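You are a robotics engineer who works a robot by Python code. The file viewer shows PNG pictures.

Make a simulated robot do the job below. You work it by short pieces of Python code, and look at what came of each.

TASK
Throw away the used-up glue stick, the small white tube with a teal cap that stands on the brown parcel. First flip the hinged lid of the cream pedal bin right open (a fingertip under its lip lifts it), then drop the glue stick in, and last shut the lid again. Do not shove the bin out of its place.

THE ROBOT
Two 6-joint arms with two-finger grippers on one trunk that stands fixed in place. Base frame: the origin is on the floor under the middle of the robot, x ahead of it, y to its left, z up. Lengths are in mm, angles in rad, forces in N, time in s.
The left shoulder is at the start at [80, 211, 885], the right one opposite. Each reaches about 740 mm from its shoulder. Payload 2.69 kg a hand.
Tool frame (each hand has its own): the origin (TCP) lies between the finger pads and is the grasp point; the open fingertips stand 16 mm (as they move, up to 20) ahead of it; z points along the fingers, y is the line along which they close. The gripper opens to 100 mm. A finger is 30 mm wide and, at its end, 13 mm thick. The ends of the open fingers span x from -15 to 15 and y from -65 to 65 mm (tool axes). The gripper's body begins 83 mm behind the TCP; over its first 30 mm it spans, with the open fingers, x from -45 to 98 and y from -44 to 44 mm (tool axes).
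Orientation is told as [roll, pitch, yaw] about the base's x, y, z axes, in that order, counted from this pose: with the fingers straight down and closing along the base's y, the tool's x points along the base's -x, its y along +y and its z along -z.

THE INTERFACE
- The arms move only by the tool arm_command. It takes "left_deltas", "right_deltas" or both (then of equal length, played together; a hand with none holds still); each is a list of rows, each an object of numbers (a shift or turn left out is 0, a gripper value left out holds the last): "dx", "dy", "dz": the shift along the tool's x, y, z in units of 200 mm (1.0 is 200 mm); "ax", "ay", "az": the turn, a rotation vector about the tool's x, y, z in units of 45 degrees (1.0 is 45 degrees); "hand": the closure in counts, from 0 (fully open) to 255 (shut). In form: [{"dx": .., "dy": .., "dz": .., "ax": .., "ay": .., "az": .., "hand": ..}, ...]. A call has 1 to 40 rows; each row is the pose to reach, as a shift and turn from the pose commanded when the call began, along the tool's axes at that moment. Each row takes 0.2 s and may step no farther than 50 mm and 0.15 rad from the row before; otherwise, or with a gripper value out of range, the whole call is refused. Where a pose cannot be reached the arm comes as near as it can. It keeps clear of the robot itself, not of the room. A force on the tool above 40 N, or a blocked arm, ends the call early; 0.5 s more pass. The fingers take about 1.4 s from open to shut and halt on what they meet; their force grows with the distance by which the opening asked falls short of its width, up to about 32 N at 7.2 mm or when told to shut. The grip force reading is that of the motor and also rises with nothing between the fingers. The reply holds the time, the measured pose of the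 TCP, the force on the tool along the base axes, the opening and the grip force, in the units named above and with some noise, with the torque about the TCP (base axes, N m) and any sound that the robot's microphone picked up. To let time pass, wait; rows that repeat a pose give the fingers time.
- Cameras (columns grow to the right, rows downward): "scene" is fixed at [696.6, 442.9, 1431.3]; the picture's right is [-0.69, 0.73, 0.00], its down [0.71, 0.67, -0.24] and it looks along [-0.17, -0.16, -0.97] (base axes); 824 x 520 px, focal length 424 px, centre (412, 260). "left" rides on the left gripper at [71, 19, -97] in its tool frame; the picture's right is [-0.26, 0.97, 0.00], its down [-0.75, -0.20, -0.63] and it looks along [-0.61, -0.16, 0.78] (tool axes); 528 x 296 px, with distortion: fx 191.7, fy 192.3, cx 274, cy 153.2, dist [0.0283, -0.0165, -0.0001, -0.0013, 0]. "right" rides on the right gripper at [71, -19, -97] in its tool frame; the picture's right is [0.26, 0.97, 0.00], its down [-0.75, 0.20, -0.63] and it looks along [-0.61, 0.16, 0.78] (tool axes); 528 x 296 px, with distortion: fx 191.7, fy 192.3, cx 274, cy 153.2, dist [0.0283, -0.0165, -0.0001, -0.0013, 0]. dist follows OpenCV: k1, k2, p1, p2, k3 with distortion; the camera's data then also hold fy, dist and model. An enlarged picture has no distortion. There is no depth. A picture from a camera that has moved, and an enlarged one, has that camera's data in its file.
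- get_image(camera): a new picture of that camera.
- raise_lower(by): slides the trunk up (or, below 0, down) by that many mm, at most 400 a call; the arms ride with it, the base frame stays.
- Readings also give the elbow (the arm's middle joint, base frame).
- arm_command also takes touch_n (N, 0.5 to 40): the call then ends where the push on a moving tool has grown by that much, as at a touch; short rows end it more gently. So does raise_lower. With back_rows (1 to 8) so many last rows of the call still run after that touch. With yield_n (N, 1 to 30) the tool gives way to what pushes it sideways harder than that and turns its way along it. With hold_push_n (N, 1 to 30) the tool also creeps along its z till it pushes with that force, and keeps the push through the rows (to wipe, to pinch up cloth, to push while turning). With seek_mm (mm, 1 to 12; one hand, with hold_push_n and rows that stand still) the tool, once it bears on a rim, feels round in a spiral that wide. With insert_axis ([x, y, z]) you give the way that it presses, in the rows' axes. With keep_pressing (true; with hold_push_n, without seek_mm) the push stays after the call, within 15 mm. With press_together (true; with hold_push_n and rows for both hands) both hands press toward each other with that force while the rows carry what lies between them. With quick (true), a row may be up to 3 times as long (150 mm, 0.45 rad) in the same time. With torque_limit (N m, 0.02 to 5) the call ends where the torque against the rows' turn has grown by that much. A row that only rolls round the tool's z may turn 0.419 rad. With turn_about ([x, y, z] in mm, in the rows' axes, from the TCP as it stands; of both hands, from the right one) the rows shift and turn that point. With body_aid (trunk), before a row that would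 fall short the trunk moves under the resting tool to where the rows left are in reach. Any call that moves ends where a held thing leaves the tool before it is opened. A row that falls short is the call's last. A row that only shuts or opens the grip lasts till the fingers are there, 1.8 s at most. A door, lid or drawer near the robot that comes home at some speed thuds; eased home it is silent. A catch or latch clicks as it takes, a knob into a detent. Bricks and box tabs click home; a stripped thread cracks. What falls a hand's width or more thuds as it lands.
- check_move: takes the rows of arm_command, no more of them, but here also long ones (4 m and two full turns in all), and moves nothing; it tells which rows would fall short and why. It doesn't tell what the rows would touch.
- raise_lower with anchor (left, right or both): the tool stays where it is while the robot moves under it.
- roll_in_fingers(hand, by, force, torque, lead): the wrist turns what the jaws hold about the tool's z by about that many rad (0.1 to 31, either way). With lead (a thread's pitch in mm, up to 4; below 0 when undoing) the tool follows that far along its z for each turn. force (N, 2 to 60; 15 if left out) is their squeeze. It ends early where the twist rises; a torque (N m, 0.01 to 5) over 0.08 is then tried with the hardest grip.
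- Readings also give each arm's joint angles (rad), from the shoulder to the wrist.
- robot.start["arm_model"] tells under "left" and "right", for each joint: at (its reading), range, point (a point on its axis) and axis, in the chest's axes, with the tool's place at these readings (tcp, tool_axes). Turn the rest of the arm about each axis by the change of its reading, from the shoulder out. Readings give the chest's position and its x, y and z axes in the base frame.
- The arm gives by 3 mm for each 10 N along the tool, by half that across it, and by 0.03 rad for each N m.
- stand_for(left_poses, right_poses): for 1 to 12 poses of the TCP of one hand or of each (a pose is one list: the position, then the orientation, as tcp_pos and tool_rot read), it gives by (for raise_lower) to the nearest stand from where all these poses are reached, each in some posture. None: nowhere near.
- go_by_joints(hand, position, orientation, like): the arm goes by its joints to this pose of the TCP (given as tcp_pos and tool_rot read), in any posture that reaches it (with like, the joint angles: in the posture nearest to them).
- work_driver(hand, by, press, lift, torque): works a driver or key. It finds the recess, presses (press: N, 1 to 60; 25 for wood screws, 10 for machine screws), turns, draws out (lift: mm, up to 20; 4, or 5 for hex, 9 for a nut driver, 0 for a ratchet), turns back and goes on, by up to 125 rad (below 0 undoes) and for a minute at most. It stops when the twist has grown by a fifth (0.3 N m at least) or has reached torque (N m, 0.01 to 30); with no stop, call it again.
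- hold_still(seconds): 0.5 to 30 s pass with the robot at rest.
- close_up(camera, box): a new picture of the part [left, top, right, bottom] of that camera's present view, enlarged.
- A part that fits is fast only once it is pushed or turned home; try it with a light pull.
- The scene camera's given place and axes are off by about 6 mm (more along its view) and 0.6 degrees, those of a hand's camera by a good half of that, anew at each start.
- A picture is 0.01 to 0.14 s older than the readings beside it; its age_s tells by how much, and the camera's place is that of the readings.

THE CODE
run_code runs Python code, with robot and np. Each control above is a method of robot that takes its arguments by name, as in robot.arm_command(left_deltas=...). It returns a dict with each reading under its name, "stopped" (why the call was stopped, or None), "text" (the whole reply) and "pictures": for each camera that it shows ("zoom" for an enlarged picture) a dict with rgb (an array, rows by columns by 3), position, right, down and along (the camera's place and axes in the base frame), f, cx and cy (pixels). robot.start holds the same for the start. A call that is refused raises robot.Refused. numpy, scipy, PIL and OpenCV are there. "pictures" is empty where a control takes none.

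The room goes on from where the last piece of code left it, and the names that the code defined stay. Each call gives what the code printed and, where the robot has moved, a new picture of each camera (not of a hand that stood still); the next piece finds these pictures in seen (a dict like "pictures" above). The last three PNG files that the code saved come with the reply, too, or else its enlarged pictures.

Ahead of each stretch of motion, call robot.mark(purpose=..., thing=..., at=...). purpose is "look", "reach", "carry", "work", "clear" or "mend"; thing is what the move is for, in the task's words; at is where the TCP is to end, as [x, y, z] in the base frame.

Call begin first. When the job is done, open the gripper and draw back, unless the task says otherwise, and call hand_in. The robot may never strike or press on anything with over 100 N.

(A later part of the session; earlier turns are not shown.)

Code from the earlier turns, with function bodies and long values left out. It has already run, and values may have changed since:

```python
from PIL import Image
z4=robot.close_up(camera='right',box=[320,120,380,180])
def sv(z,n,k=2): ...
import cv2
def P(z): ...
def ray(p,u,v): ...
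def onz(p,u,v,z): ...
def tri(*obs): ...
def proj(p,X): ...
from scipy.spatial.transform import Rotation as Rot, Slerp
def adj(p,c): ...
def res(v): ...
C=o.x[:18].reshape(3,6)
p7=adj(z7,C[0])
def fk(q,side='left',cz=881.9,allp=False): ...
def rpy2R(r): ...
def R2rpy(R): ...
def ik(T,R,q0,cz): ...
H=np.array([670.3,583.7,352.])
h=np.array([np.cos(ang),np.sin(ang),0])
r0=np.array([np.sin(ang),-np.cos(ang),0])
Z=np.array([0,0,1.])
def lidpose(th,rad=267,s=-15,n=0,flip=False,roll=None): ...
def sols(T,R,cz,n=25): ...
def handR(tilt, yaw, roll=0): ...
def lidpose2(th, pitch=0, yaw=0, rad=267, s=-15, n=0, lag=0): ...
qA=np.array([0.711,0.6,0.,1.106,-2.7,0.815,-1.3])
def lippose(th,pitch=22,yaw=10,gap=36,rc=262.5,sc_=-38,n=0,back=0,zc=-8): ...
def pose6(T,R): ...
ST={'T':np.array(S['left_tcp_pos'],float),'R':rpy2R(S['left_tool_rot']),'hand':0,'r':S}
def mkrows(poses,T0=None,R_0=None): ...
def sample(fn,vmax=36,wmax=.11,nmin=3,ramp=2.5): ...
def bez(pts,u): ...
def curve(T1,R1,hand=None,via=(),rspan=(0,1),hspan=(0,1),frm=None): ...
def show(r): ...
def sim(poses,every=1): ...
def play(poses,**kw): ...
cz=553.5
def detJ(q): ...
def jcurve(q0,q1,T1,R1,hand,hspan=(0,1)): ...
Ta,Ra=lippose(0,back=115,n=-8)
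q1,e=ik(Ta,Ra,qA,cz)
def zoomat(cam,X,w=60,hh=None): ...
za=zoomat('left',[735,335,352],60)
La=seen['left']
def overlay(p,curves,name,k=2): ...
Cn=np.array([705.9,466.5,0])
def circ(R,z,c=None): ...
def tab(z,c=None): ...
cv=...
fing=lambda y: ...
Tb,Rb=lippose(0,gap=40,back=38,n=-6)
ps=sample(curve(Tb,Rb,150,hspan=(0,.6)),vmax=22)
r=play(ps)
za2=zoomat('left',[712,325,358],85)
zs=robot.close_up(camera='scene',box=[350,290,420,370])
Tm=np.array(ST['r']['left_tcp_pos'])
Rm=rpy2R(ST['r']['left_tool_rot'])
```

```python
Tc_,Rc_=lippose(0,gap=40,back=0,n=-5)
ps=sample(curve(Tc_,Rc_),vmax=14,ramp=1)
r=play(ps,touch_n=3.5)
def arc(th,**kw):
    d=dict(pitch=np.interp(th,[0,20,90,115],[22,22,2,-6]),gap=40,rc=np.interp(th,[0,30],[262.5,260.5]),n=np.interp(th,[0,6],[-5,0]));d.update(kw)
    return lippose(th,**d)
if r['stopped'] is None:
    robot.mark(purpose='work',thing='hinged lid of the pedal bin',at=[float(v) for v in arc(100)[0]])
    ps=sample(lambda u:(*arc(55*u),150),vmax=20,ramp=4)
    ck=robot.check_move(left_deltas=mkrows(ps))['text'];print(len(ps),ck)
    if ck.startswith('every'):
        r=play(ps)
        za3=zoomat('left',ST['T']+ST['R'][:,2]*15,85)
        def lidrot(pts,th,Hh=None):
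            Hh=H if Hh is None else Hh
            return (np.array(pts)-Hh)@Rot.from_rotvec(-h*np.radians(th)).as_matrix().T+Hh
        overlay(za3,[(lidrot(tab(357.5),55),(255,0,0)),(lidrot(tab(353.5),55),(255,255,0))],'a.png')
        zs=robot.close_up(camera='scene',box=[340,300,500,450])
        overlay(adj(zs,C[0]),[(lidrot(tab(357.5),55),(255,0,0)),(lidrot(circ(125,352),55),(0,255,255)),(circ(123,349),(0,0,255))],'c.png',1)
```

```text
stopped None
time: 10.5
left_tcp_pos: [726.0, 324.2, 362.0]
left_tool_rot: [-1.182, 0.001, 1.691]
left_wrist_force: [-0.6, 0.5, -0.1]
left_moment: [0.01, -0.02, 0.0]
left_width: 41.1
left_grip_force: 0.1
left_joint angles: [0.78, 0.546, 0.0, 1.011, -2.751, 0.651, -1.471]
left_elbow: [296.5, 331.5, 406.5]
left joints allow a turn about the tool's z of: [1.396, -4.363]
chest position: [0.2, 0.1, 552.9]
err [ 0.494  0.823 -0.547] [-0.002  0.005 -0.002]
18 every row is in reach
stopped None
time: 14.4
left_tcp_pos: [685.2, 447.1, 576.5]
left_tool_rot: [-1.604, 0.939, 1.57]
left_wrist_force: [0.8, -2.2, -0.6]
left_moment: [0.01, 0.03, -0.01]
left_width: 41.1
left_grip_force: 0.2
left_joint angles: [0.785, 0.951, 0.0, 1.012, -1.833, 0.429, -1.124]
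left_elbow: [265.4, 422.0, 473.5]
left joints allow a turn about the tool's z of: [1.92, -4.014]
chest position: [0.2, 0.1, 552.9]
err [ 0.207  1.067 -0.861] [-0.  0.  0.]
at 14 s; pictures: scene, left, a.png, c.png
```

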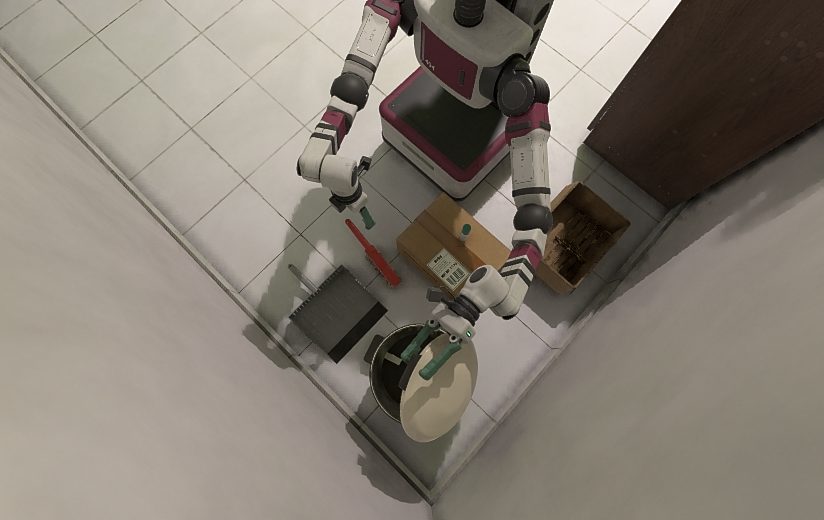

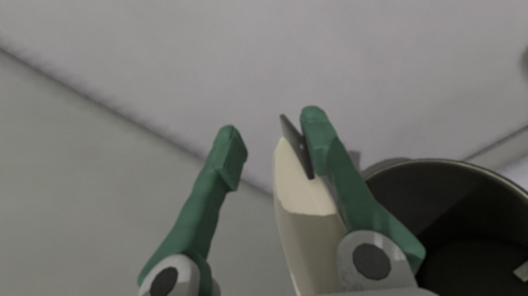

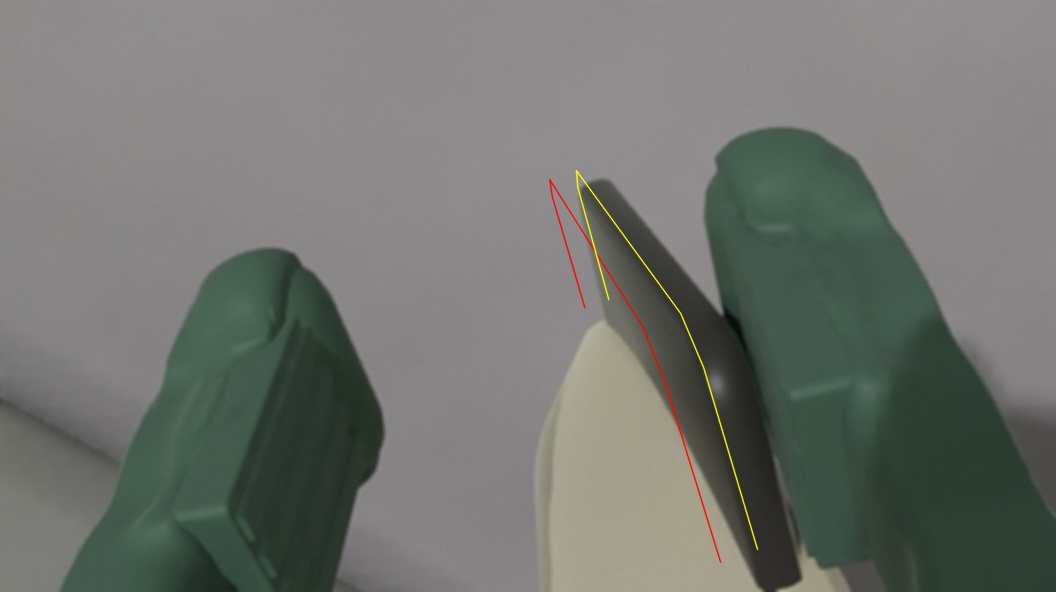

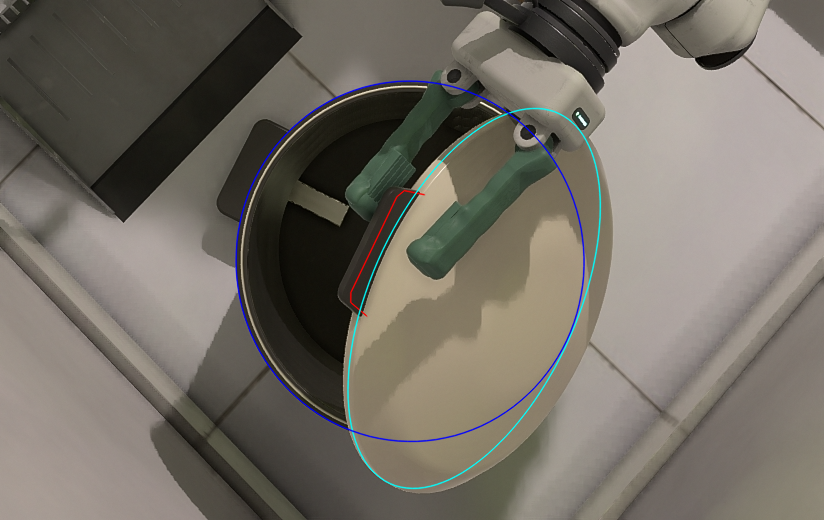

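```python
def look(th):
    global za3,zs
    za3=zoomat('left',ST['T']+ST['R'][:,2]*5,110)
    overlay(za3,[(lidrot(tab(357.5),th),(255,0,0)),(lidrot(tab(353.5),th),(255,255,0))],'a.png')
    zs=robot.close_up(camera='scene',box=[350,305,550,475])
    overlay(adj(zs,C[0]),[(lidrot(tab(357.5),th),(255,0,0)),(lidrot(circ(125,352),th),(0,255,255)),(circ(123,349),(0,0,255))],'c.png',1)
ps=sample(lambda u:(*arc(55+37*u),150),vmax=18,ramp=4)
ck=robot.check_move(left_deltas=mkrows(ps))['text'];print(len(ps),ck);sim(ps,3)
if ck.startswith('every'):
    r=play(ps);look(91)
```

```text
14 every row is in reach
0 [684. 448. 578.] [ 0.787  0.953  0.     1.008 -1.827  0.424 -1.122] 0.0 elbow [265. 420. 475.] 150
3 [675. 475. 593.] [ 0.776  0.986  0.     0.971 -1.692  0.368 -1.119] 0.0 elbow [259. 426. 479.] 150
6 [660. 522. 609.] [ 0.76   1.025  0.     0.9   -1.45   0.29  -1.15 ] 0.0 elbow [252. 434. 484.] 150
9 [644. 570. 615.] [ 0.752  1.048  0.     0.818 -1.189  0.233 -1.214] 0.0 elbow [247. 438. 487.] 150
12 [634. 601. 613.] [ 0.755  1.056  0.     0.758 -1.031  0.21  -1.255] 0.0 elbow [247. 439. 489.] 150
13 [633. 603. 613.] [ 0.755  1.056  0.     0.754 -1.021  0.208 -1.257] 0.0 elbow [247. 439. 489.] 150
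stopped None
time: 17.7
left_tcp_pos: [633.2, 602.2, 613.1]
left_tool_rot: [2.962, 1.39, 0.098]
left_wrist_force: [0.7, -0.5, 0.1]
left_moment: [0.02, -0.01, 0.02]
left_width: 41.1
left_grip_force: 0.0
left_joint angles: [0.759, 1.054, 0.0, 0.75, -1.005, 0.208, -1.274]
left_elbow: [245.2, 438.3, 488.7]
left joints allow a turn about the tool's z of: [1.745, -4.189]
chest position: [0.2, 0.1, 552.9]
err [-0.28 -0.5  -0.02] [-0.001 -0.003  0.001]
at 18 s; pictures: scene, left, a.png, c.png
```

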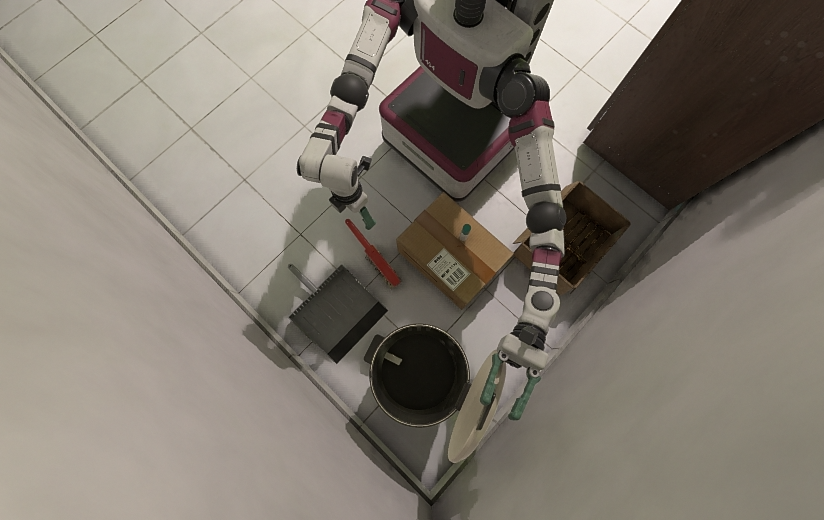

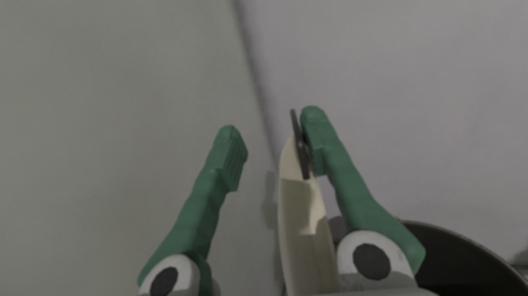

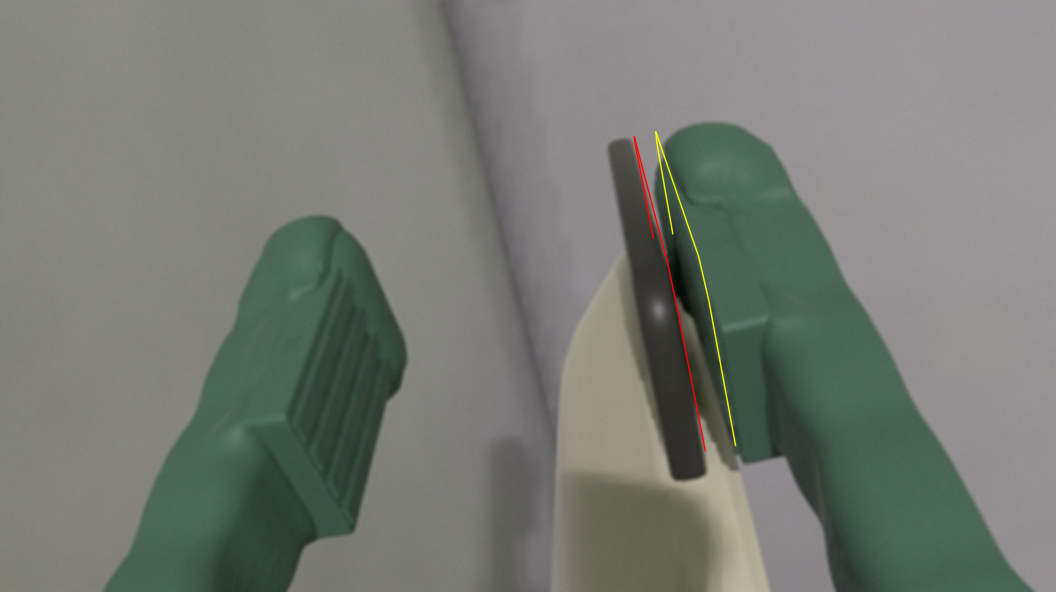

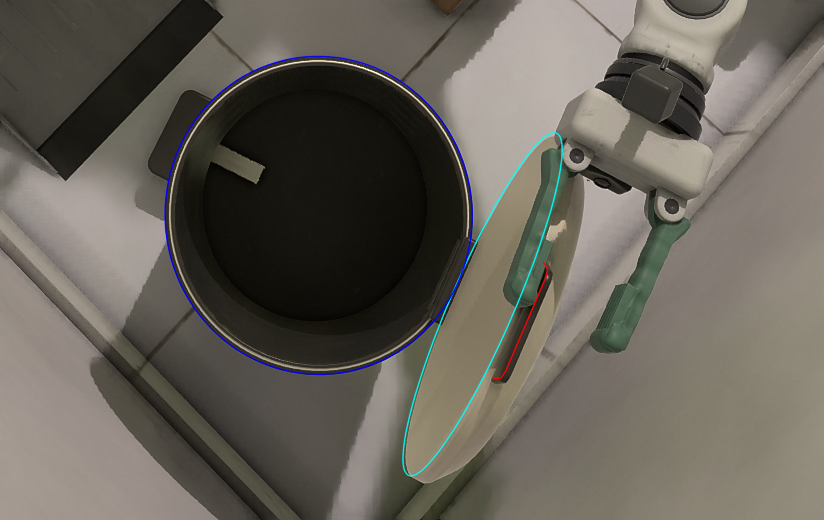

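```python
def arc2(th,**kw):
    d=dict(pitch=np.interp(th,[92,115],[1.36,-2]));d.update(kw);return arc(th,**d)
ps=sample(lambda u:(*arc2(92+9*u),150),vmax=6,ramp=1)
ck=robot.check_move(left_deltas=mkrows(ps))['text'];print(len(ps),ck)
if ck.startswith('every'):
    r=play(ps,touch_n=1.8);look(101)
```

```text
8 every row is in reach
stopped stopped in row 5 (left hand): the force on the tool changed by as much as was asked; the commanded pose now lies on the row's line, as far along as the tool got
time: 19.3
left_tcp_pos: [629.0, 618.5, 609.6]
left_tool_rot: [2.618, 1.364, -0.232]
left_wrist_force: [0.3, -0.9, -0.1]
left_moment: [0.01, 0.03, -0.04]
left_width: 41.1
left_grip_force: 0.6
left_joint angles: [0.763, 1.056, 0.0, 0.712, -0.904, 0.215, -1.312]
left_elbow: [250.1, 436.2, 490.1]
left joints allow a turn about the tool's z of: [1.745, -4.189]
chest position: [0.2, 0.1, 552.9]
stopped in row 5 (left hand): the force on the tool changed by as much as was asked; the commanded pose now lies on the row's line, as far along as the tool got
err [  7.839 -22.954   4.335] [ 0.087  0.021 -0.013]
at 19 s; pictures: scene, left, a.png, c.png
```

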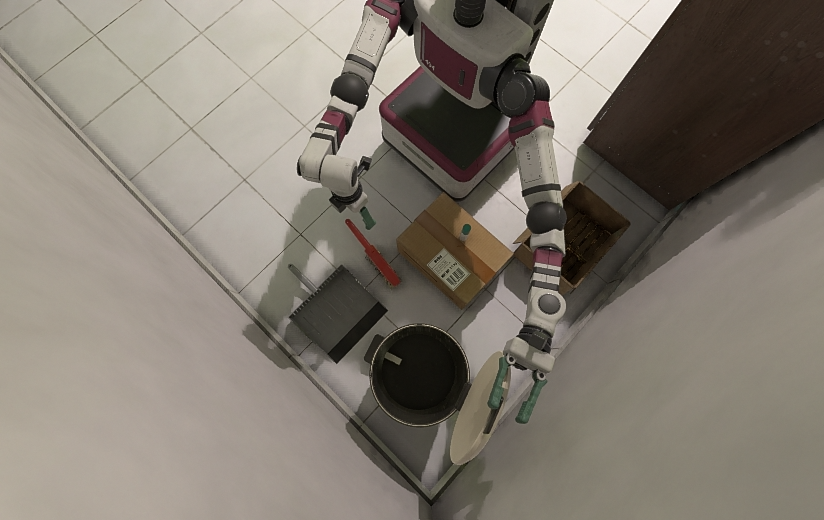

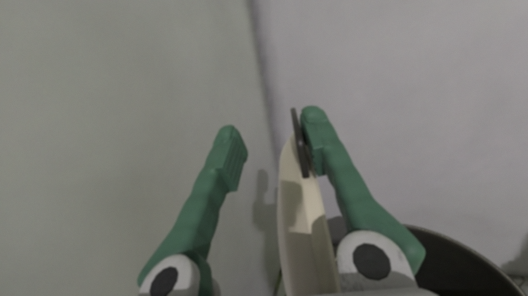

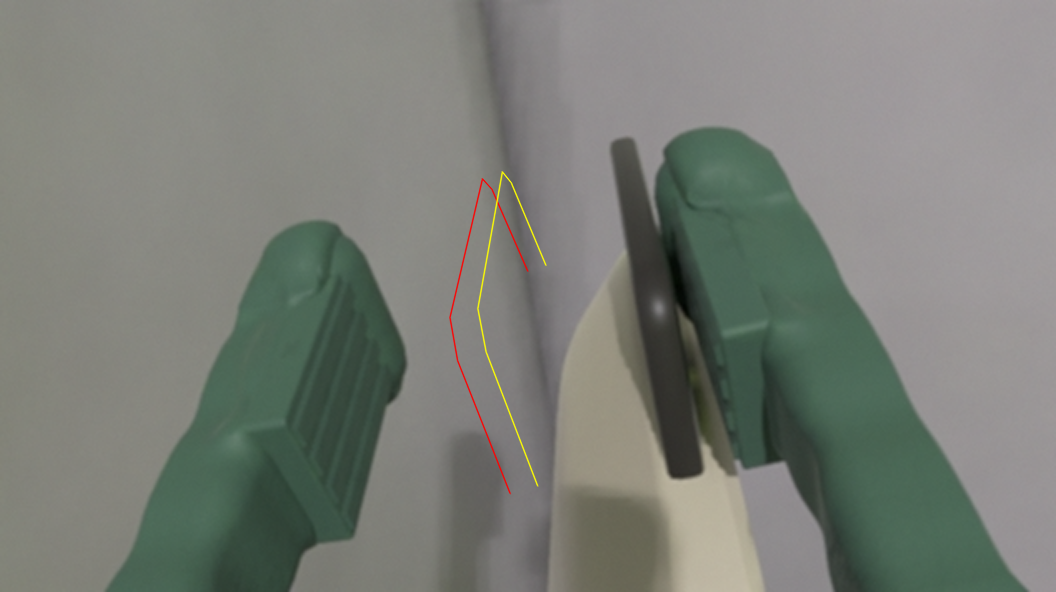

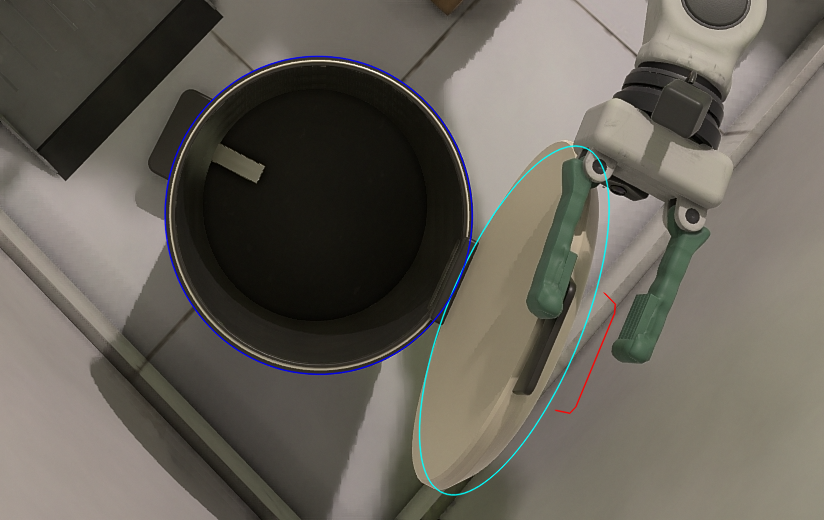

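```python
def theta_now():
    T=np.array(ST['r']['left_tcp_pos']);ths=np.arange(0,120,.1)
    return float(ths[np.argmin([np.linalg.norm((arc2(t) if t>92 else arc(t))[0]-T) for t in ths])])
t0=theta_now();print(t0)
ps=sample(lambda u:(*arc2(t0+(101-t0)*u),150),vmax=4,ramp=1)
r=play(ps,touch_n=2.8);t1=theta_now();print(t1);look(t1)
```

```text
95.60000000000001
stopped stopped in row 3 (left hand): the force on the tool changed by as much as was asked; the commanded pose now lies on the row's line, as far along as the tool got
time: 20.3
left_tcp_pos: [627.0, 619.2, 612.1]
left_tool_rot: [2.549, 1.359, -0.297]
left_wrist_force: [0.9, -1.8, -0.4]
left_moment: [0.02, 0.01, -0.03]
left_width: 41.1
left_grip_force: 0.3
left_joint angles: [0.763, 1.061, 0.0, 0.714, -0.935, 0.208, -1.264]
left_elbow: [245.3, 440.2, 491.0]
left joints allow a turn about the tool's z of: [1.745, -4.189]
chest position: [0.2, 0.1, 552.9]
stopped in row 3 (left hand): the force on the tool changed by as much as was asked; the commanded pose now lies on the row's line, as far along as the tool got
err [  5.839 -22.254   6.835] [ 0.072  0.02  -0.01 ]
95.80000000000001
at 20 s; pictures: scene, left, a.png, c.png
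```

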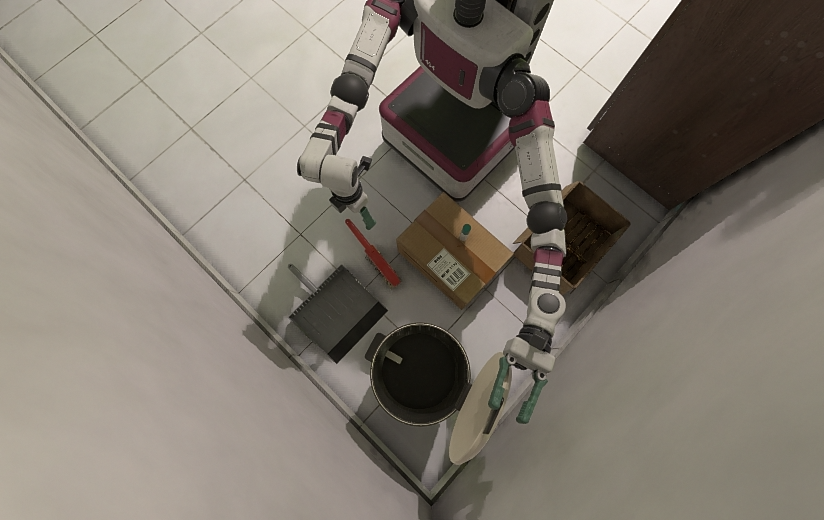

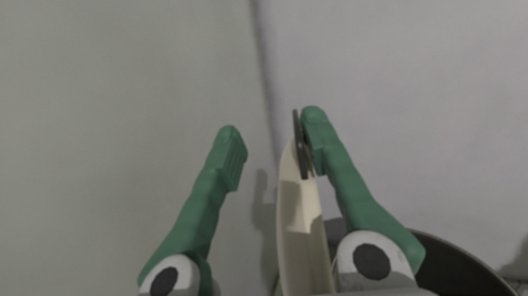

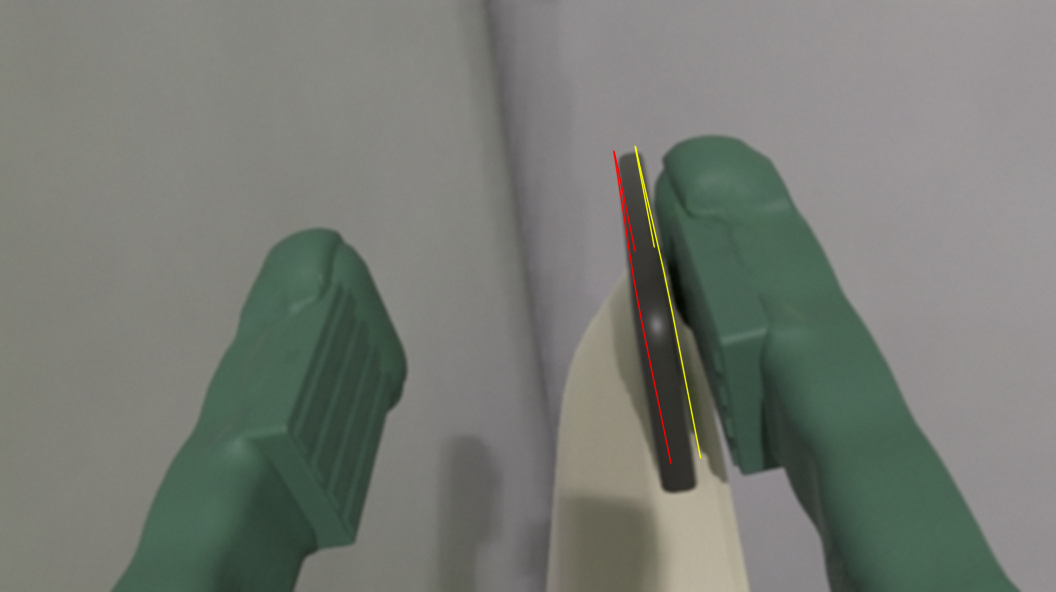

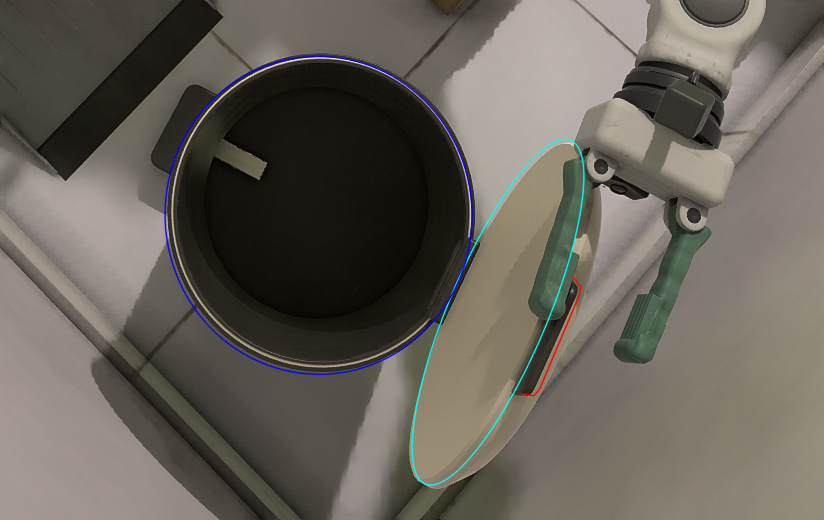

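```python
cz=ST['r']['chest position'][2]
def handpts(T,R,hd):
    g=100*(1-hd/255)/2;p=[]
    for sg in(-1,1):
        for z in np.linspace(-83,20,12):
            yi=np.interp(z,[-83,0,20],[32,g,g-2]);w=15 if z>-15 else 12
            for x in(-w,0,w):
                for y in(yi,yi+14):p.append((x,sg*y,z))
    for z in(-83,-100,-120,-150,-190):
        for x in(-45,-20,0,20,45):
            for y in(-60,-40,-20,0,20,40,60):
                if abs(x)>25 and abs(y)>25 and z>-130:continue
                p.append((x,y,z))
        if z>-130:p+=[(98,0,z),(98,40,z)]
    return np.array(p)@R.T+T
def clear(poses,th=95):
    out=[]
    for T,R,hd in poses:
        p=handpts(T,R,hd)
        def cyl(p,c,Rr,z0,z1):
            dr=np.hypot(p[:,0]-c[0],p[:,1]-c[1])-Rr;dz=np.maximum(z0-p[:,2],p[:,2]-z1)
            return np.where((dr<0)&(dz<0),np.maximum(dr,dz),np.hypot(np.maximum(dr,0),np.maximum(dz,0))).min()
        dr=np.abs(np.hypot(p[:,0]-Cn[0],p[:,1]-Cn[1])-119)-5
        wall=np.hypot(np.maximum(dr,0),np.maximum(p[:,2]-350,0)).min()
        out.append((round(cyl(lidrot(p,-th),Cn,125,349,385)),round(wall),round(cyl(p,[311,288.3],13,150,248))))
    return out
from scipy.interpolate import PchipInterpolator
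def spline(keys):
    # keys: (u,T,R,hand); smooth position, piecewise-smooth turn
    us=[k[0] for k in keys];pi=PchipInterpolator(us,np.array([k[1] for k in keys]));Rb=keys[0][2]
    ri=PchipInterpolator(us,np.array([Rot.from_matrix(Rb.T@k[2]).as_rotvec() for k in keys]))
    return lambda u:(pi(u),Rb@Rot.from_rotvec(ri(u)).as_matrix(),np.interp(u,us,[k[3] for k in keys]))
G=np.array([311.2,288.3,210.]);Rg=handR(15,15,180)
T0,R_0=ST['T'],ST['R'];Tpg=G-Rg[:,2]*85
keys=[(0,T0,R_0,150),(.03,T0+r0*10-h*3+Z*1,R_0,150),(.16,T0+r0*18-h*70+Z*2,R_0@Rot.from_euler('y',-10,degrees=True).as_matrix(),150),
      (.55,np.array([395,430,490.]),handR(52,20,180),110),(.88,Tpg-Rg[:,2]*40+[12,12,0],handR(19,15,180),80),(1,Tpg,Rg,80)]
psg=sample(spline(keys),vmax=34,ramp=4)
print(len(psg),robot.check_move(left_deltas=mkrows(psg))['text']);sim(psg);print(clear(psg))
```

```text
23 left hand would fall short: row 6, 7, 8, 9, 10, 11, 12, 13, 14, 15, 16, 17, 18, 19, 20, 21, 22, 23 (row 6: the arm can't take that pose from this posture; short by 4.0 mm and 0.017 rad; another posture of the arm reaches the last pose; with body_aid the robot looks for a place from which the rows are in reach)
0 [627. 615. 613.] [ 0.746  1.068  0.     0.743 -0.984  0.195 -1.2  ] 0.0 elbow [244. 441. 490.] 150
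1 [624. 604. 613.] [ 0.703  1.098  0.     0.817 -1.178  0.178 -0.961] 0.0 elbow [233. 448. 489.] 150
2 [606. 596. 614.] [ 0.598  1.227  0.     0.958 -1.564  0.224 -0.42 ] 0.0 elbow [201. 469. 503.] 150
3 [578. 587. 614.] [ 0.457  1.402  0.     1.133 -1.791  0.295  0.03 ] 0.0 elbow [161. 488. 531.] 150
4 [550. 572. 612.] [ 0.268  1.618  0.     1.302 -1.856  0.322  0.378] 0.0 elbow [121. 497. 577.] 147
5 [524. 554. 604.] [-0.15   2.12   0.     1.512 -2.449  0.191  1.568] 2.7 elbow [105. 459. 699.] 141
6 [501. 535. 590.] [-0.073  2.071  0.     1.583 -2.189  0.355  1.251] 22.1 elbow [100. 466. 689.] 136
7 [480. 517. 574.] [-0.012  2.069  0.     1.706 -2.149  0.556  1.223] 34.1 elbow [ 98. 465. 690.] 131
8 [460. 498. 557.] [ 0.027  2.08   0.     1.833 -2.134  0.724  1.253] 40.4 elbow [ 97. 463. 694.] 126
9 [441. 479. 538.] [ 0.047  2.094  0.     1.953 -2.116  0.85   1.295] 42.6 elbow [ 96. 461. 698.] 122
10 [422. 460. 519.] [ 0.055  2.107  0.     2.062 -2.09   0.94   1.337] 41.9 elbow [ 95. 459. 701.] 117
11 [404. 440. 500.] [ 0.056  2.116  0.     2.156 -2.054  0.999  1.369] 39.4 elbow [ 95. 458. 704.] 113
12 [387. 420. 481.] [ 0.054  2.119  0.     2.236 -2.006  1.036  1.388] 35.6 elbow [ 95. 458. 704.] 108
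13 [370. 400. 461.] [ 0.041  2.121  0.     2.307 -1.963  1.047  1.406] 30.4 elbow [ 96. 457. 705.] 104
14 [353. 380. 442.] [ 0.015  2.123  0.     2.368 -1.927  1.035  1.421] 23.7 elbow [ 97. 457. 704.] 100
15 [338. 360. 421.] [-0.025  2.126  0.     2.418 -1.898  1.003  1.432] 15.5 elbow [ 99. 457. 704.] 97
16 [323. 340. 400.] [-0.082  2.129  0.     2.455 -1.878  0.952  1.434] 5.8 elbow [102. 457. 703.] 93
17 [309. 321. 377.] [ 0.074  1.731  0.     2.497 -1.867  1.342  1.286] 0.0 elbow [102. 496. 601.] 89
18 [297. 303. 353.] [ 0.155  1.405  0.     2.513 -1.912  1.664  1.213] 1.7 elbow [120. 494. 511.] 85
19 [292. 291. 328.] [ 0.15   1.189  0.     2.512 -1.999  1.842  1.149] 0.0 elbow [127. 478. 452.] 80
20 [290. 285. 308.] [ 0.12   1.068  0.     2.486 -2.077  1.912  1.076] 0.0 elbow [125. 463. 419.] 80
21 [290. 283. 296.] [ 0.094  1.01   0.     2.468 -2.127  1.933  1.03 ] 0.0 elbow [120. 455. 404.] 80
22 [290. 283. 292.] [ 0.083  0.995  0.     2.461 -2.144  1.934  1.014] 0.0 elbow [118. 453. 400.] 80
[(5, 213, 389), (4, 213, 383), (8, 221, 378), (18, 235, 377), (32, 251, 377), (47, 243, 372), (62, 232, 365), (78, 221, 352), (97, 211, 339), (112, 205, 317), (131, 203, 297), (152, 206, 273), (175, 212, 241), (200, 219, 210), (226, 230, 180), (253, 244, 152), (279, 260, 127), (292, 276, 105), (305, 282, 81), (313, 275, 60), (317, 268, 46), (319, 264, 37), (320, 263, 34)]
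at 20 s; pictures: scene
```

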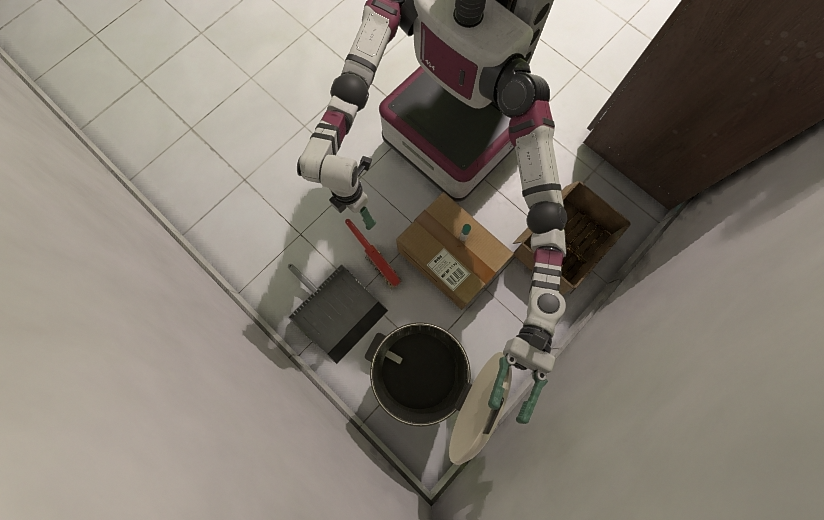

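```python
def jspline(keys,q0=None):
    # keys: (u,T,R,hand,seed or None); path smooth in joint space through these poses
    q=np.array(ST['r']['left_joint angles']) if q0 is None else q0;qs=[]
    for k in keys:
        q,e=ik(k[1],k[2],q if len(k)<5 else np.array(k[4]),cz);qs.append(q)
        if e>.5:print('key short',k[0],e)
    us=[k[0] for k in keys];pi=PchipInterpolator(us,np.array(qs))
    def f(u):
        if u>=1:return keys[-1][1].copy(),keys[-1][2].copy(),keys[-1][3]
        T,R=fk(pi(u),cz=cz);return T,Rot.from_matrix(R).as_matrix(),np.interp(u,us,[k[3] for k in keys])
    return f
G=np.array([311.2,288.3,210.]);Rg=handR(16,12,180);Tpg=G-Rg[:,2]*80;qG=[0.083,0.995,0,2.461,-2.144,1.934,1.014]
Rlv=R_0@Rot.from_euler('y',-10,degrees=True).as_matrix()
keys=[(0,T0,R_0,150),(.025,T0+r0*10-h*3+Z*2,R_0,150),(.11,T0+r0*22-h*36+Z*24,R_0@Rot.from_euler('y',-3,degrees=True).as_matrix(),150),
      (.3,np.array([570,500,620.]),handR(88,20,180),150),(1,Tpg,Rg,80,qG)]
psg=sample(jspline(keys),vmax=34,ramp=4)
print(len(psg),robot.check_move(left_deltas=mkrows(psg))['text']);sim(psg);print(clear(psg))
```

```text
24 every row is in reach
0 [627. 615. 613.] [ 0.747  1.067  0.     0.743 -0.99   0.192 -1.195] 0.0 elbow [244. 441. 490.] 150
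1 [626. 604. 616.] [ 0.716  1.092  0.     0.805 -1.145  0.185 -1.002] 0.0 elbow [236. 446. 490.] 150
2 [611. 597. 627.] [ 0.651  1.2    0.     0.914 -1.477  0.217 -0.546] 0.0 elbow [212. 464. 503.] 150
3 [598. 578. 638.] [ 0.589  1.325  0.     1.079 -1.855  0.293 -0.034] 0.0 elbow [187. 479. 525.] 150
4 [592. 546. 638.] [ 0.56   1.401  0.     1.271 -2.148  0.427  0.331] 0.0 elbow [173. 485. 540.] 150
5 [578. 517. 633.] [ 0.532  1.471  0.     1.518 -2.436  0.648  0.684] 0.0 elbow [160. 489. 555.] 150
6 [568. 494. 613.] [ 0.502  1.486  0.     1.665 -2.5    0.8    0.788] 0.0 elbow [155. 491. 556.] 148
7 [558. 475. 588.] [ 0.473  1.485  0.     1.763 -2.5    0.909  0.817] 0.0 elbow [153. 491. 554.] 143
8 [546. 458. 563.] [ 0.442  1.483  0.     1.859 -2.498  1.015  0.841] 0.0 elbow [150. 492. 551.] 138
9 [531. 443. 538.] [ 0.412  1.477  0.     1.949 -2.495  1.117  0.863] 0.0 elbow [147. 492. 547.] 133
10 [515. 429. 513.] [ 0.381  1.468  0.     2.033 -2.489  1.214  0.882] 0.0 elbow [145. 493. 542.] 128
11 [497. 418. 488.] [ 0.349  1.455  0.     2.11  -2.48   1.305  0.898] 0.0 elbow [142. 493. 537.] 123
12 [477. 407. 464.] [ 0.318  1.436  0.     2.18  -2.467  1.39   0.911] 0.0 elbow [140. 493. 529.] 118
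13 [457. 396. 440.] [ 0.286  1.412  0.     2.242 -2.45   1.47   0.922] 0.0 elbow [138. 492. 521.] 113
14 [437. 386. 417.] [ 0.255  1.381  0.     2.297 -2.428  1.542  0.931] 0.0 elbow [136. 492. 510.] 108
15 [416. 375. 394.] [ 0.223  1.345  0.     2.344 -2.402  1.609  0.939] 0.0 elbow [133. 490. 498.] 104
16 [394. 363. 372.] [ 0.191  1.303  0.     2.382 -2.372  1.668  0.944] 0.0 elbow [130. 487. 485.] 99
17 [373. 350. 351.] [ 0.16   1.254  0.     2.413 -2.337  1.722  0.948] 0.0 elbow [127. 484. 470.] 95
18 [351. 336. 332.] [ 0.128  1.2    0.     2.437 -2.297  1.769  0.952] 0.0 elbow [123. 479. 454.] 91
19 [329. 319. 314.] [ 0.097  1.14   0.     2.453 -2.254  1.809  0.953] 0.0 elbow [118. 473. 436.] 87
20 [311. 304. 301.] [ 0.072  1.086  0.     2.461 -2.214  1.839  0.954] 0.0 elbow [114. 466. 421.] 84
21 [299. 293. 293.] [ 0.054  1.047  0.     2.463 -2.185  1.857  0.955] 0.0 elbow [110. 461. 411.] 82
22 [292. 286. 288.] [ 0.044  1.023  0.     2.464 -2.168  1.866  0.955] 0.0 elbow [108. 458. 405.] 80
23 [290. 284. 287.] [ 0.041  1.015  0.     2.464 -2.162  1.869  0.955] 0.0 elbow [107. 457. 403.] 80
[(5, 212, 389), (6, 215, 385), (20, 230, 388), (33, 244, 388), (36, 248, 380), (48, 249, 368), (53, 240, 350), (60, 219, 332), (68, 193, 315), (79, 168, 297), (92, 148, 276), (105, 135, 256), (120, 132, 233), (139, 138, 208), (162, 146, 186), (187, 161, 164), (215, 182, 130), (245, 204, 96), (274, 229, 64), (290, 246, 39), (304, 253, 27), (315, 259, 27), (321, 263, 29), (323, 265, 30)]
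at 20 s; pictures: scene
```

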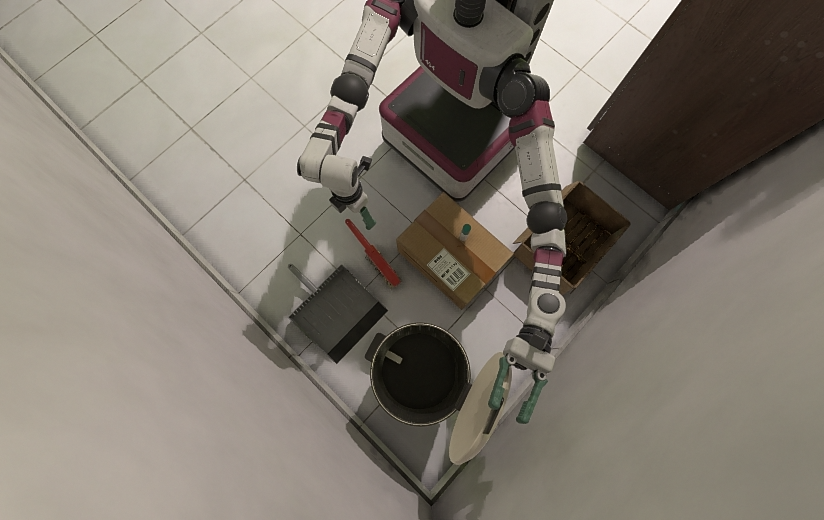

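```python
def resync():
    ST['T']=np.array(ST['r']['left_tcp_pos'],float);ST['R']=rpy2R(ST['r']['left_tool_rot'])
k1=[(0,T0,R_0,150),(.25,T0+r0*9-h*3+Z*2,R_0,150),(1,T0+r0*24-h*38+Z*26,R_0@Rot.from_euler('y',-3,degrees=True).as_matrix(),150)]
p1=sample(spline(k1),vmax=16,ramp=1.5)
print(len(p1),robot.check_move(left_deltas=mkrows(p1))['text'])
robot.mark(purpose='clear',thing='hinged lid of the pedal bin',at=[float(v) for v in p1[-1][0]])
r=play(p1);resync()
Tpg=G-Rg[:,2]*88
keys=[(0,ST['T'],ST['R'],150),(.25,np.array([562,490,605.]),handR(85,20,180),150),(1,Tpg,Rg,80,qG)]
psg=sample(jspline(keys),vmax=34,ramp=3)
ck=robot.check_move(left_deltas=mkrows(psg))['text'];cl=clear(psg);print(len(psg),ck,np.min(cl,0))
if r['stopped'] is None and ck.startswith('every') and np.min(cl)>20:
    robot.mark(purpose='reach',thing='glue stick',at=[float(v) for v in G])
    r=play(psg)
    zg2=zoomat('left',[311,288,235],110)
    Sc=np.array([311.2,288.3,0])
    overlay(zg2,[(circ(13,247,Sc),(255,0,0)),(circ(13,151,Sc),(255,255,0))],'a.png')
```

```text
6 every row is in reach
stopped None
time: 21.9
left_tcp_pos: [596.9, 585.2, 639.1]
left_tool_rot: [2.334, 1.396, -0.512]
left_wrist_force: [0.1, -0.4, 0.4]
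left_moment: [-0.02, 0.01, 0.01]
left_width: 41.1
left_grip_force: 0.0
left_joint angles: [0.602, 1.318, 0.0, 1.049, -1.831, 0.283, -0.061]
left_elbow: [188.1, 476.0, 521.3]
left joints allow a turn about the tool's z of: [2.967, -2.967]
chest position: [0.2, 0.2, 552.9]
err [-0.777  0.061  1.   ] [-0.009  0.     0.002]
21 every row is in reach [ 34 134  32]
stopped None
time: 26.6
left_tcp_pos: [288.3, 284.8, 293.6]
left_tool_rot: [0.004, 0.276, -2.935]
left_wrist_force: [0.4, 0.6, -0.8]
left_moment: [-0.04, -0.01, -0.03]
left_width: 67.0
left_grip_force: 0.0
left_joint angles: [0.056, 1.054, 0.0, 2.471, -2.119, 1.855, 0.983]
left_elbow: [108.6, 461.6, 410.5]
left joints allow a turn about the tool's z of: [3.84, -1.92]
chest position: [0.2, 0.1, 552.9]
err [ 0.826  1.543 -0.991] [-0.004  0.002 -0.004]
at 27 s; pictures: scene, left, a.png
```

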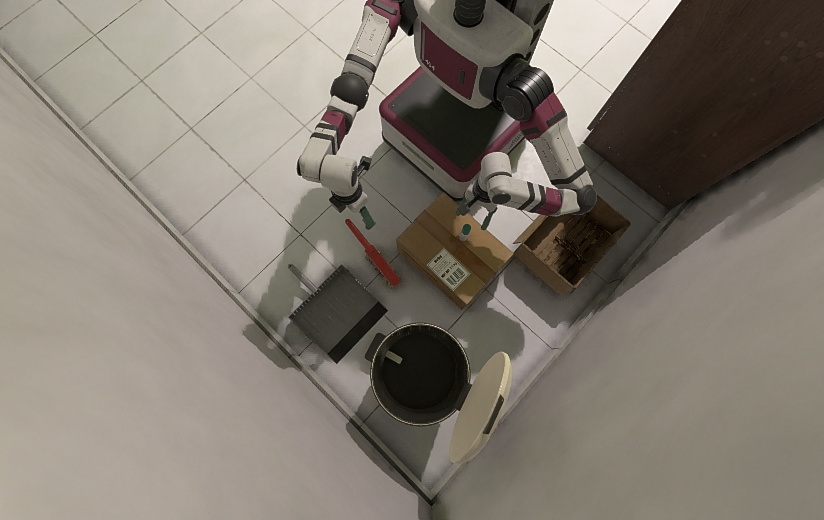

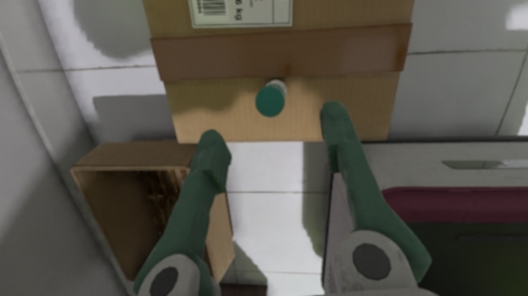

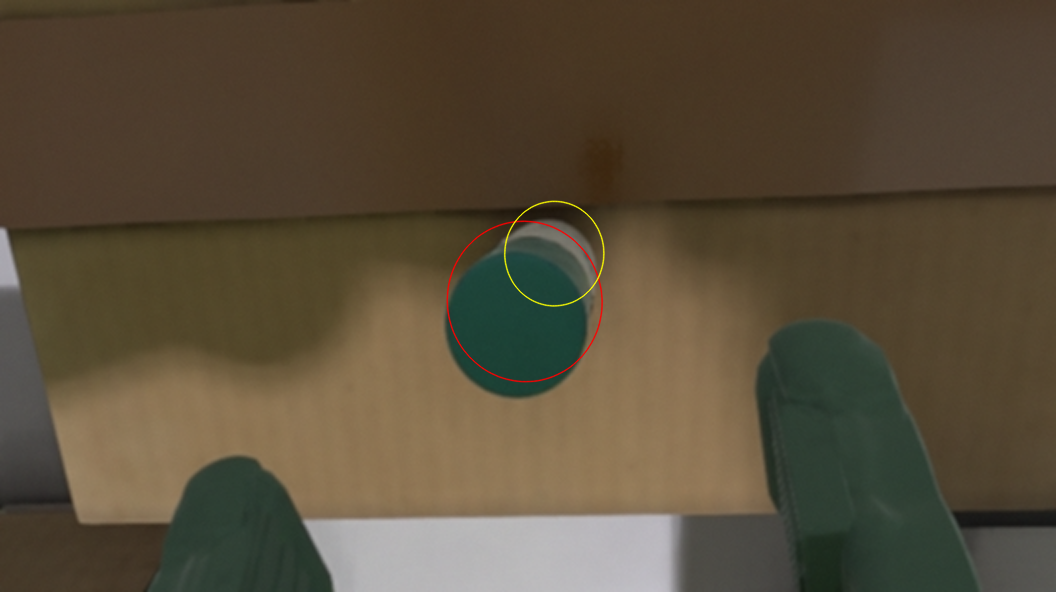

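```python
resync()
G=np.array([309.6,288.8,210.])
ps=sample(curve(G,Rg,125,hspan=(.3,1)),vmax=22,ramp=2)
ps+=[(G,Rg,160),(G,Rg,190),(G,Rg,215)]
ck=robot.check_move(left_deltas=mkrows(ps))['text'];print(len(ps),ck)
if ck.startswith('every'):
    r=play(ps)
    zg2=zoomat('left',[311,288,225],110);sv(zg2,'a.png')
    zs=robot.close_up(camera='scene',box=[425,170,525,270]);sv(zs,'b.png',1)
```

```text
9 every row is in reach
stopped None
time: 29.8
left_tcp_pos: [309.8, 288.0, 208.0]
left_tool_rot: [-0.007, 0.283, -2.931]
left_wrist_force: [0.1, 0.7, -0.3]
left_mean force: [0.06, 0.12, 0.03]
left_moment: [-0.01, -0.01, 0.0]
left_width: 24.7
left_grip_force: 29.5
left_joint angles: [-0.108, 0.757, 0.0, 2.271, -2.487, 1.747, 0.627]
left_elbow: [66.1, 410.5, 341.9]
left joints allow a turn about the tool's z of: [3.491, -2.269]
chest position: [0.2, 0.1, 552.9]
err [ 0.2 -0.8 -2. ] [ 0.007 -0.002  0.003]
at 30 s; pictures: scene, left, a.png, b.png
```

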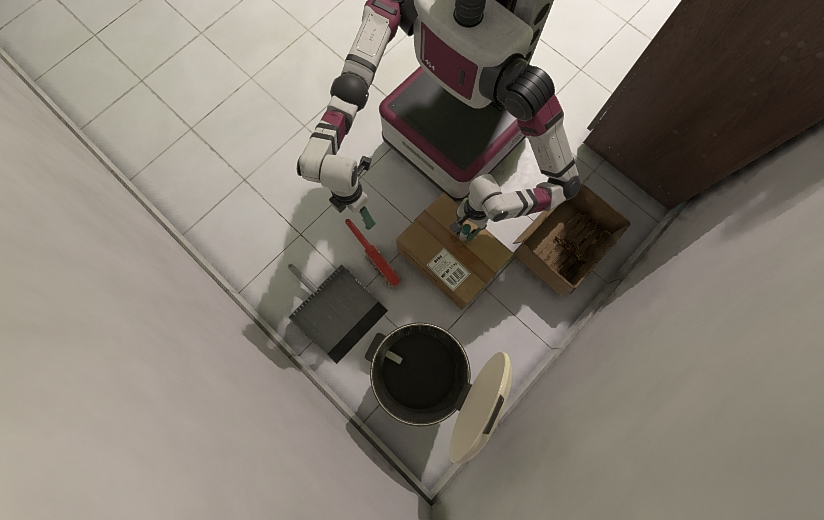

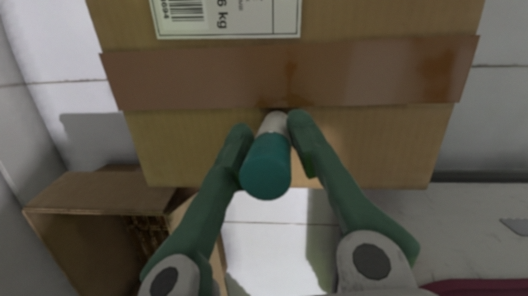

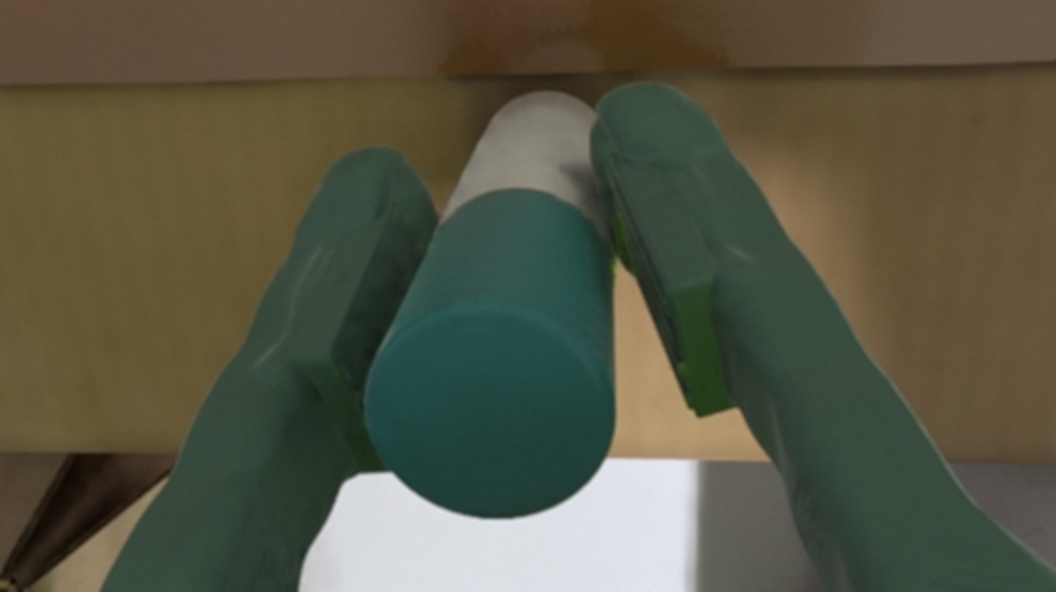

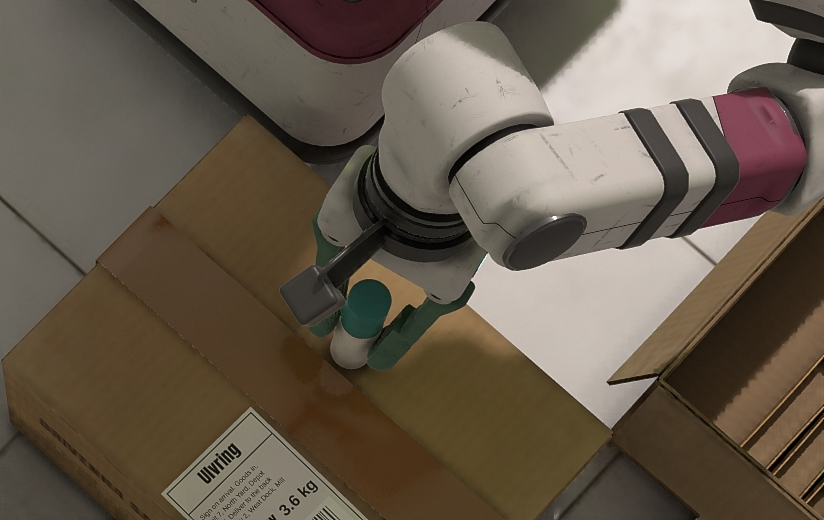

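```python
resync()
Cn=np.array([704.0,466.5,0])
D=np.array([688,459,362.]);Rd=handR(48,21,180)
fn=curve(D,Rd,215,via=[ST['T']+[0,0,170],[470,360,520],[640,440,510]],rspan=(.08,.9))
psd=sample(fn,vmax=32,ramp=4)
ck=robot.check_move(left_deltas=mkrows(psd))['text'];cl=np.array(clear(psd))[:,:2];print(len(psd),ck,cl.min(0));sim(psd,2)
bl=ST['R'].T@np.array([0,0,-58.]);bc=[]
for T,R,hd in psd:
    b=T+R@bl;bc.append(round(np.hypot(max(abs(np.hypot(*(b-Cn)[:2])-119)-5,0),max(b[2]-350,0))-13))
print(bc)
if ck.startswith('every') and cl.min()>15 and min(bc)>20:
    robot.mark(purpose='carry',thing='glue stick',at=[float(v) for v in D])
    r=play(psd)
    zs=robot.close_up(camera='scene',box=[350,290,550,470]);sv(zs,'b.png',1)
```

```text
23 every row is in reach [71 34]
0 [310. 288. 212.] [-0.107  0.759  0.     2.28  -2.487  1.754  0.636] 0.0 elbow [ 68. 411. 343.] 215
2 [312. 289. 244.] [-0.027  0.855  0.     2.327 -2.367  1.819  0.741] 0.0 elbow [ 91. 430. 364.] 215
4 [328. 296. 301.] [ 0.137  1.028  0.     2.361 -2.168  1.862  0.906] 0.0 elbow [129. 457. 410.] 215
6 [357. 309. 355.] [ 0.307  1.17   0.     2.303 -2.025  1.853  0.965] 0.0 elbow [158. 472. 458.] 215
8 [397. 328. 402.] [ 0.457  1.228  0.     2.165 -1.987  1.853  0.897] 0.0 elbow [179. 474. 487.] 215
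10 [445. 349. 437.] [ 0.59   1.204  0.     1.981 -2.056  1.864  0.754] 0.0 elbow [203. 467. 496.] 215
12 [499. 374. 460.] [ 0.704  1.134  0.     1.772 -2.198  1.831  0.579] 0.0 elbow [229. 453. 497.] 215
14 [556. 400. 467.] [ 0.792  1.045  0.     1.543 -2.362  1.715  0.413] 0.0 elbow [254. 435. 493.] 215
16 [612. 426. 454.] [ 0.852  0.95   0.     1.295 -2.506  1.505  0.282] 0.0 elbow [275. 415. 487.] 215
18 [659. 447. 417.] [ 0.878  0.856  0.     1.04  -2.607  1.222  0.196] 0.0 elbow [290. 395. 476.] 215
20 [683. 457. 377.] [ 0.922  0.79   0.     0.788 -2.633  1.019  0.102] 0.0 elbow [304. 378. 475.] 215
22 [688. 459. 362.] [ 0.937  0.77   0.     0.698 -2.634  0.948  0.069] 0.0 elbow [309. 373. 475.] 215
[296, 295, 293, 286, 273, 257, 238, 215, 190, 163, 137, 111, 87, 67, 53, 48, 52, 66, 83, 98, 94, 89, 88]
stopped None
time: 34.7
left_tcp_pos: [688.7, 459.8, 363.6]
left_tool_rot: [0.005, 0.834, -2.776]
left_wrist_force: [-0.8, -0.4, 0.0]
left_moment: [-0.02, -0.01, 0.03]
left_width: 24.7
left_grip_force: 29.6
left_joint angles: [0.946, 0.773, 0.0, 0.686, -2.623, 0.948, 0.058]
left_elbow: [310.1, 374.3, 476.6]
left joints allow a turn about the tool's z of: [2.967, -2.793]
chest position: [0.3, 0.2, 552.9]
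err [0.7 0.8 1.6] [-0.004  0.002 -0.005]
at 35 s; pictures: scene, left, b.png
```

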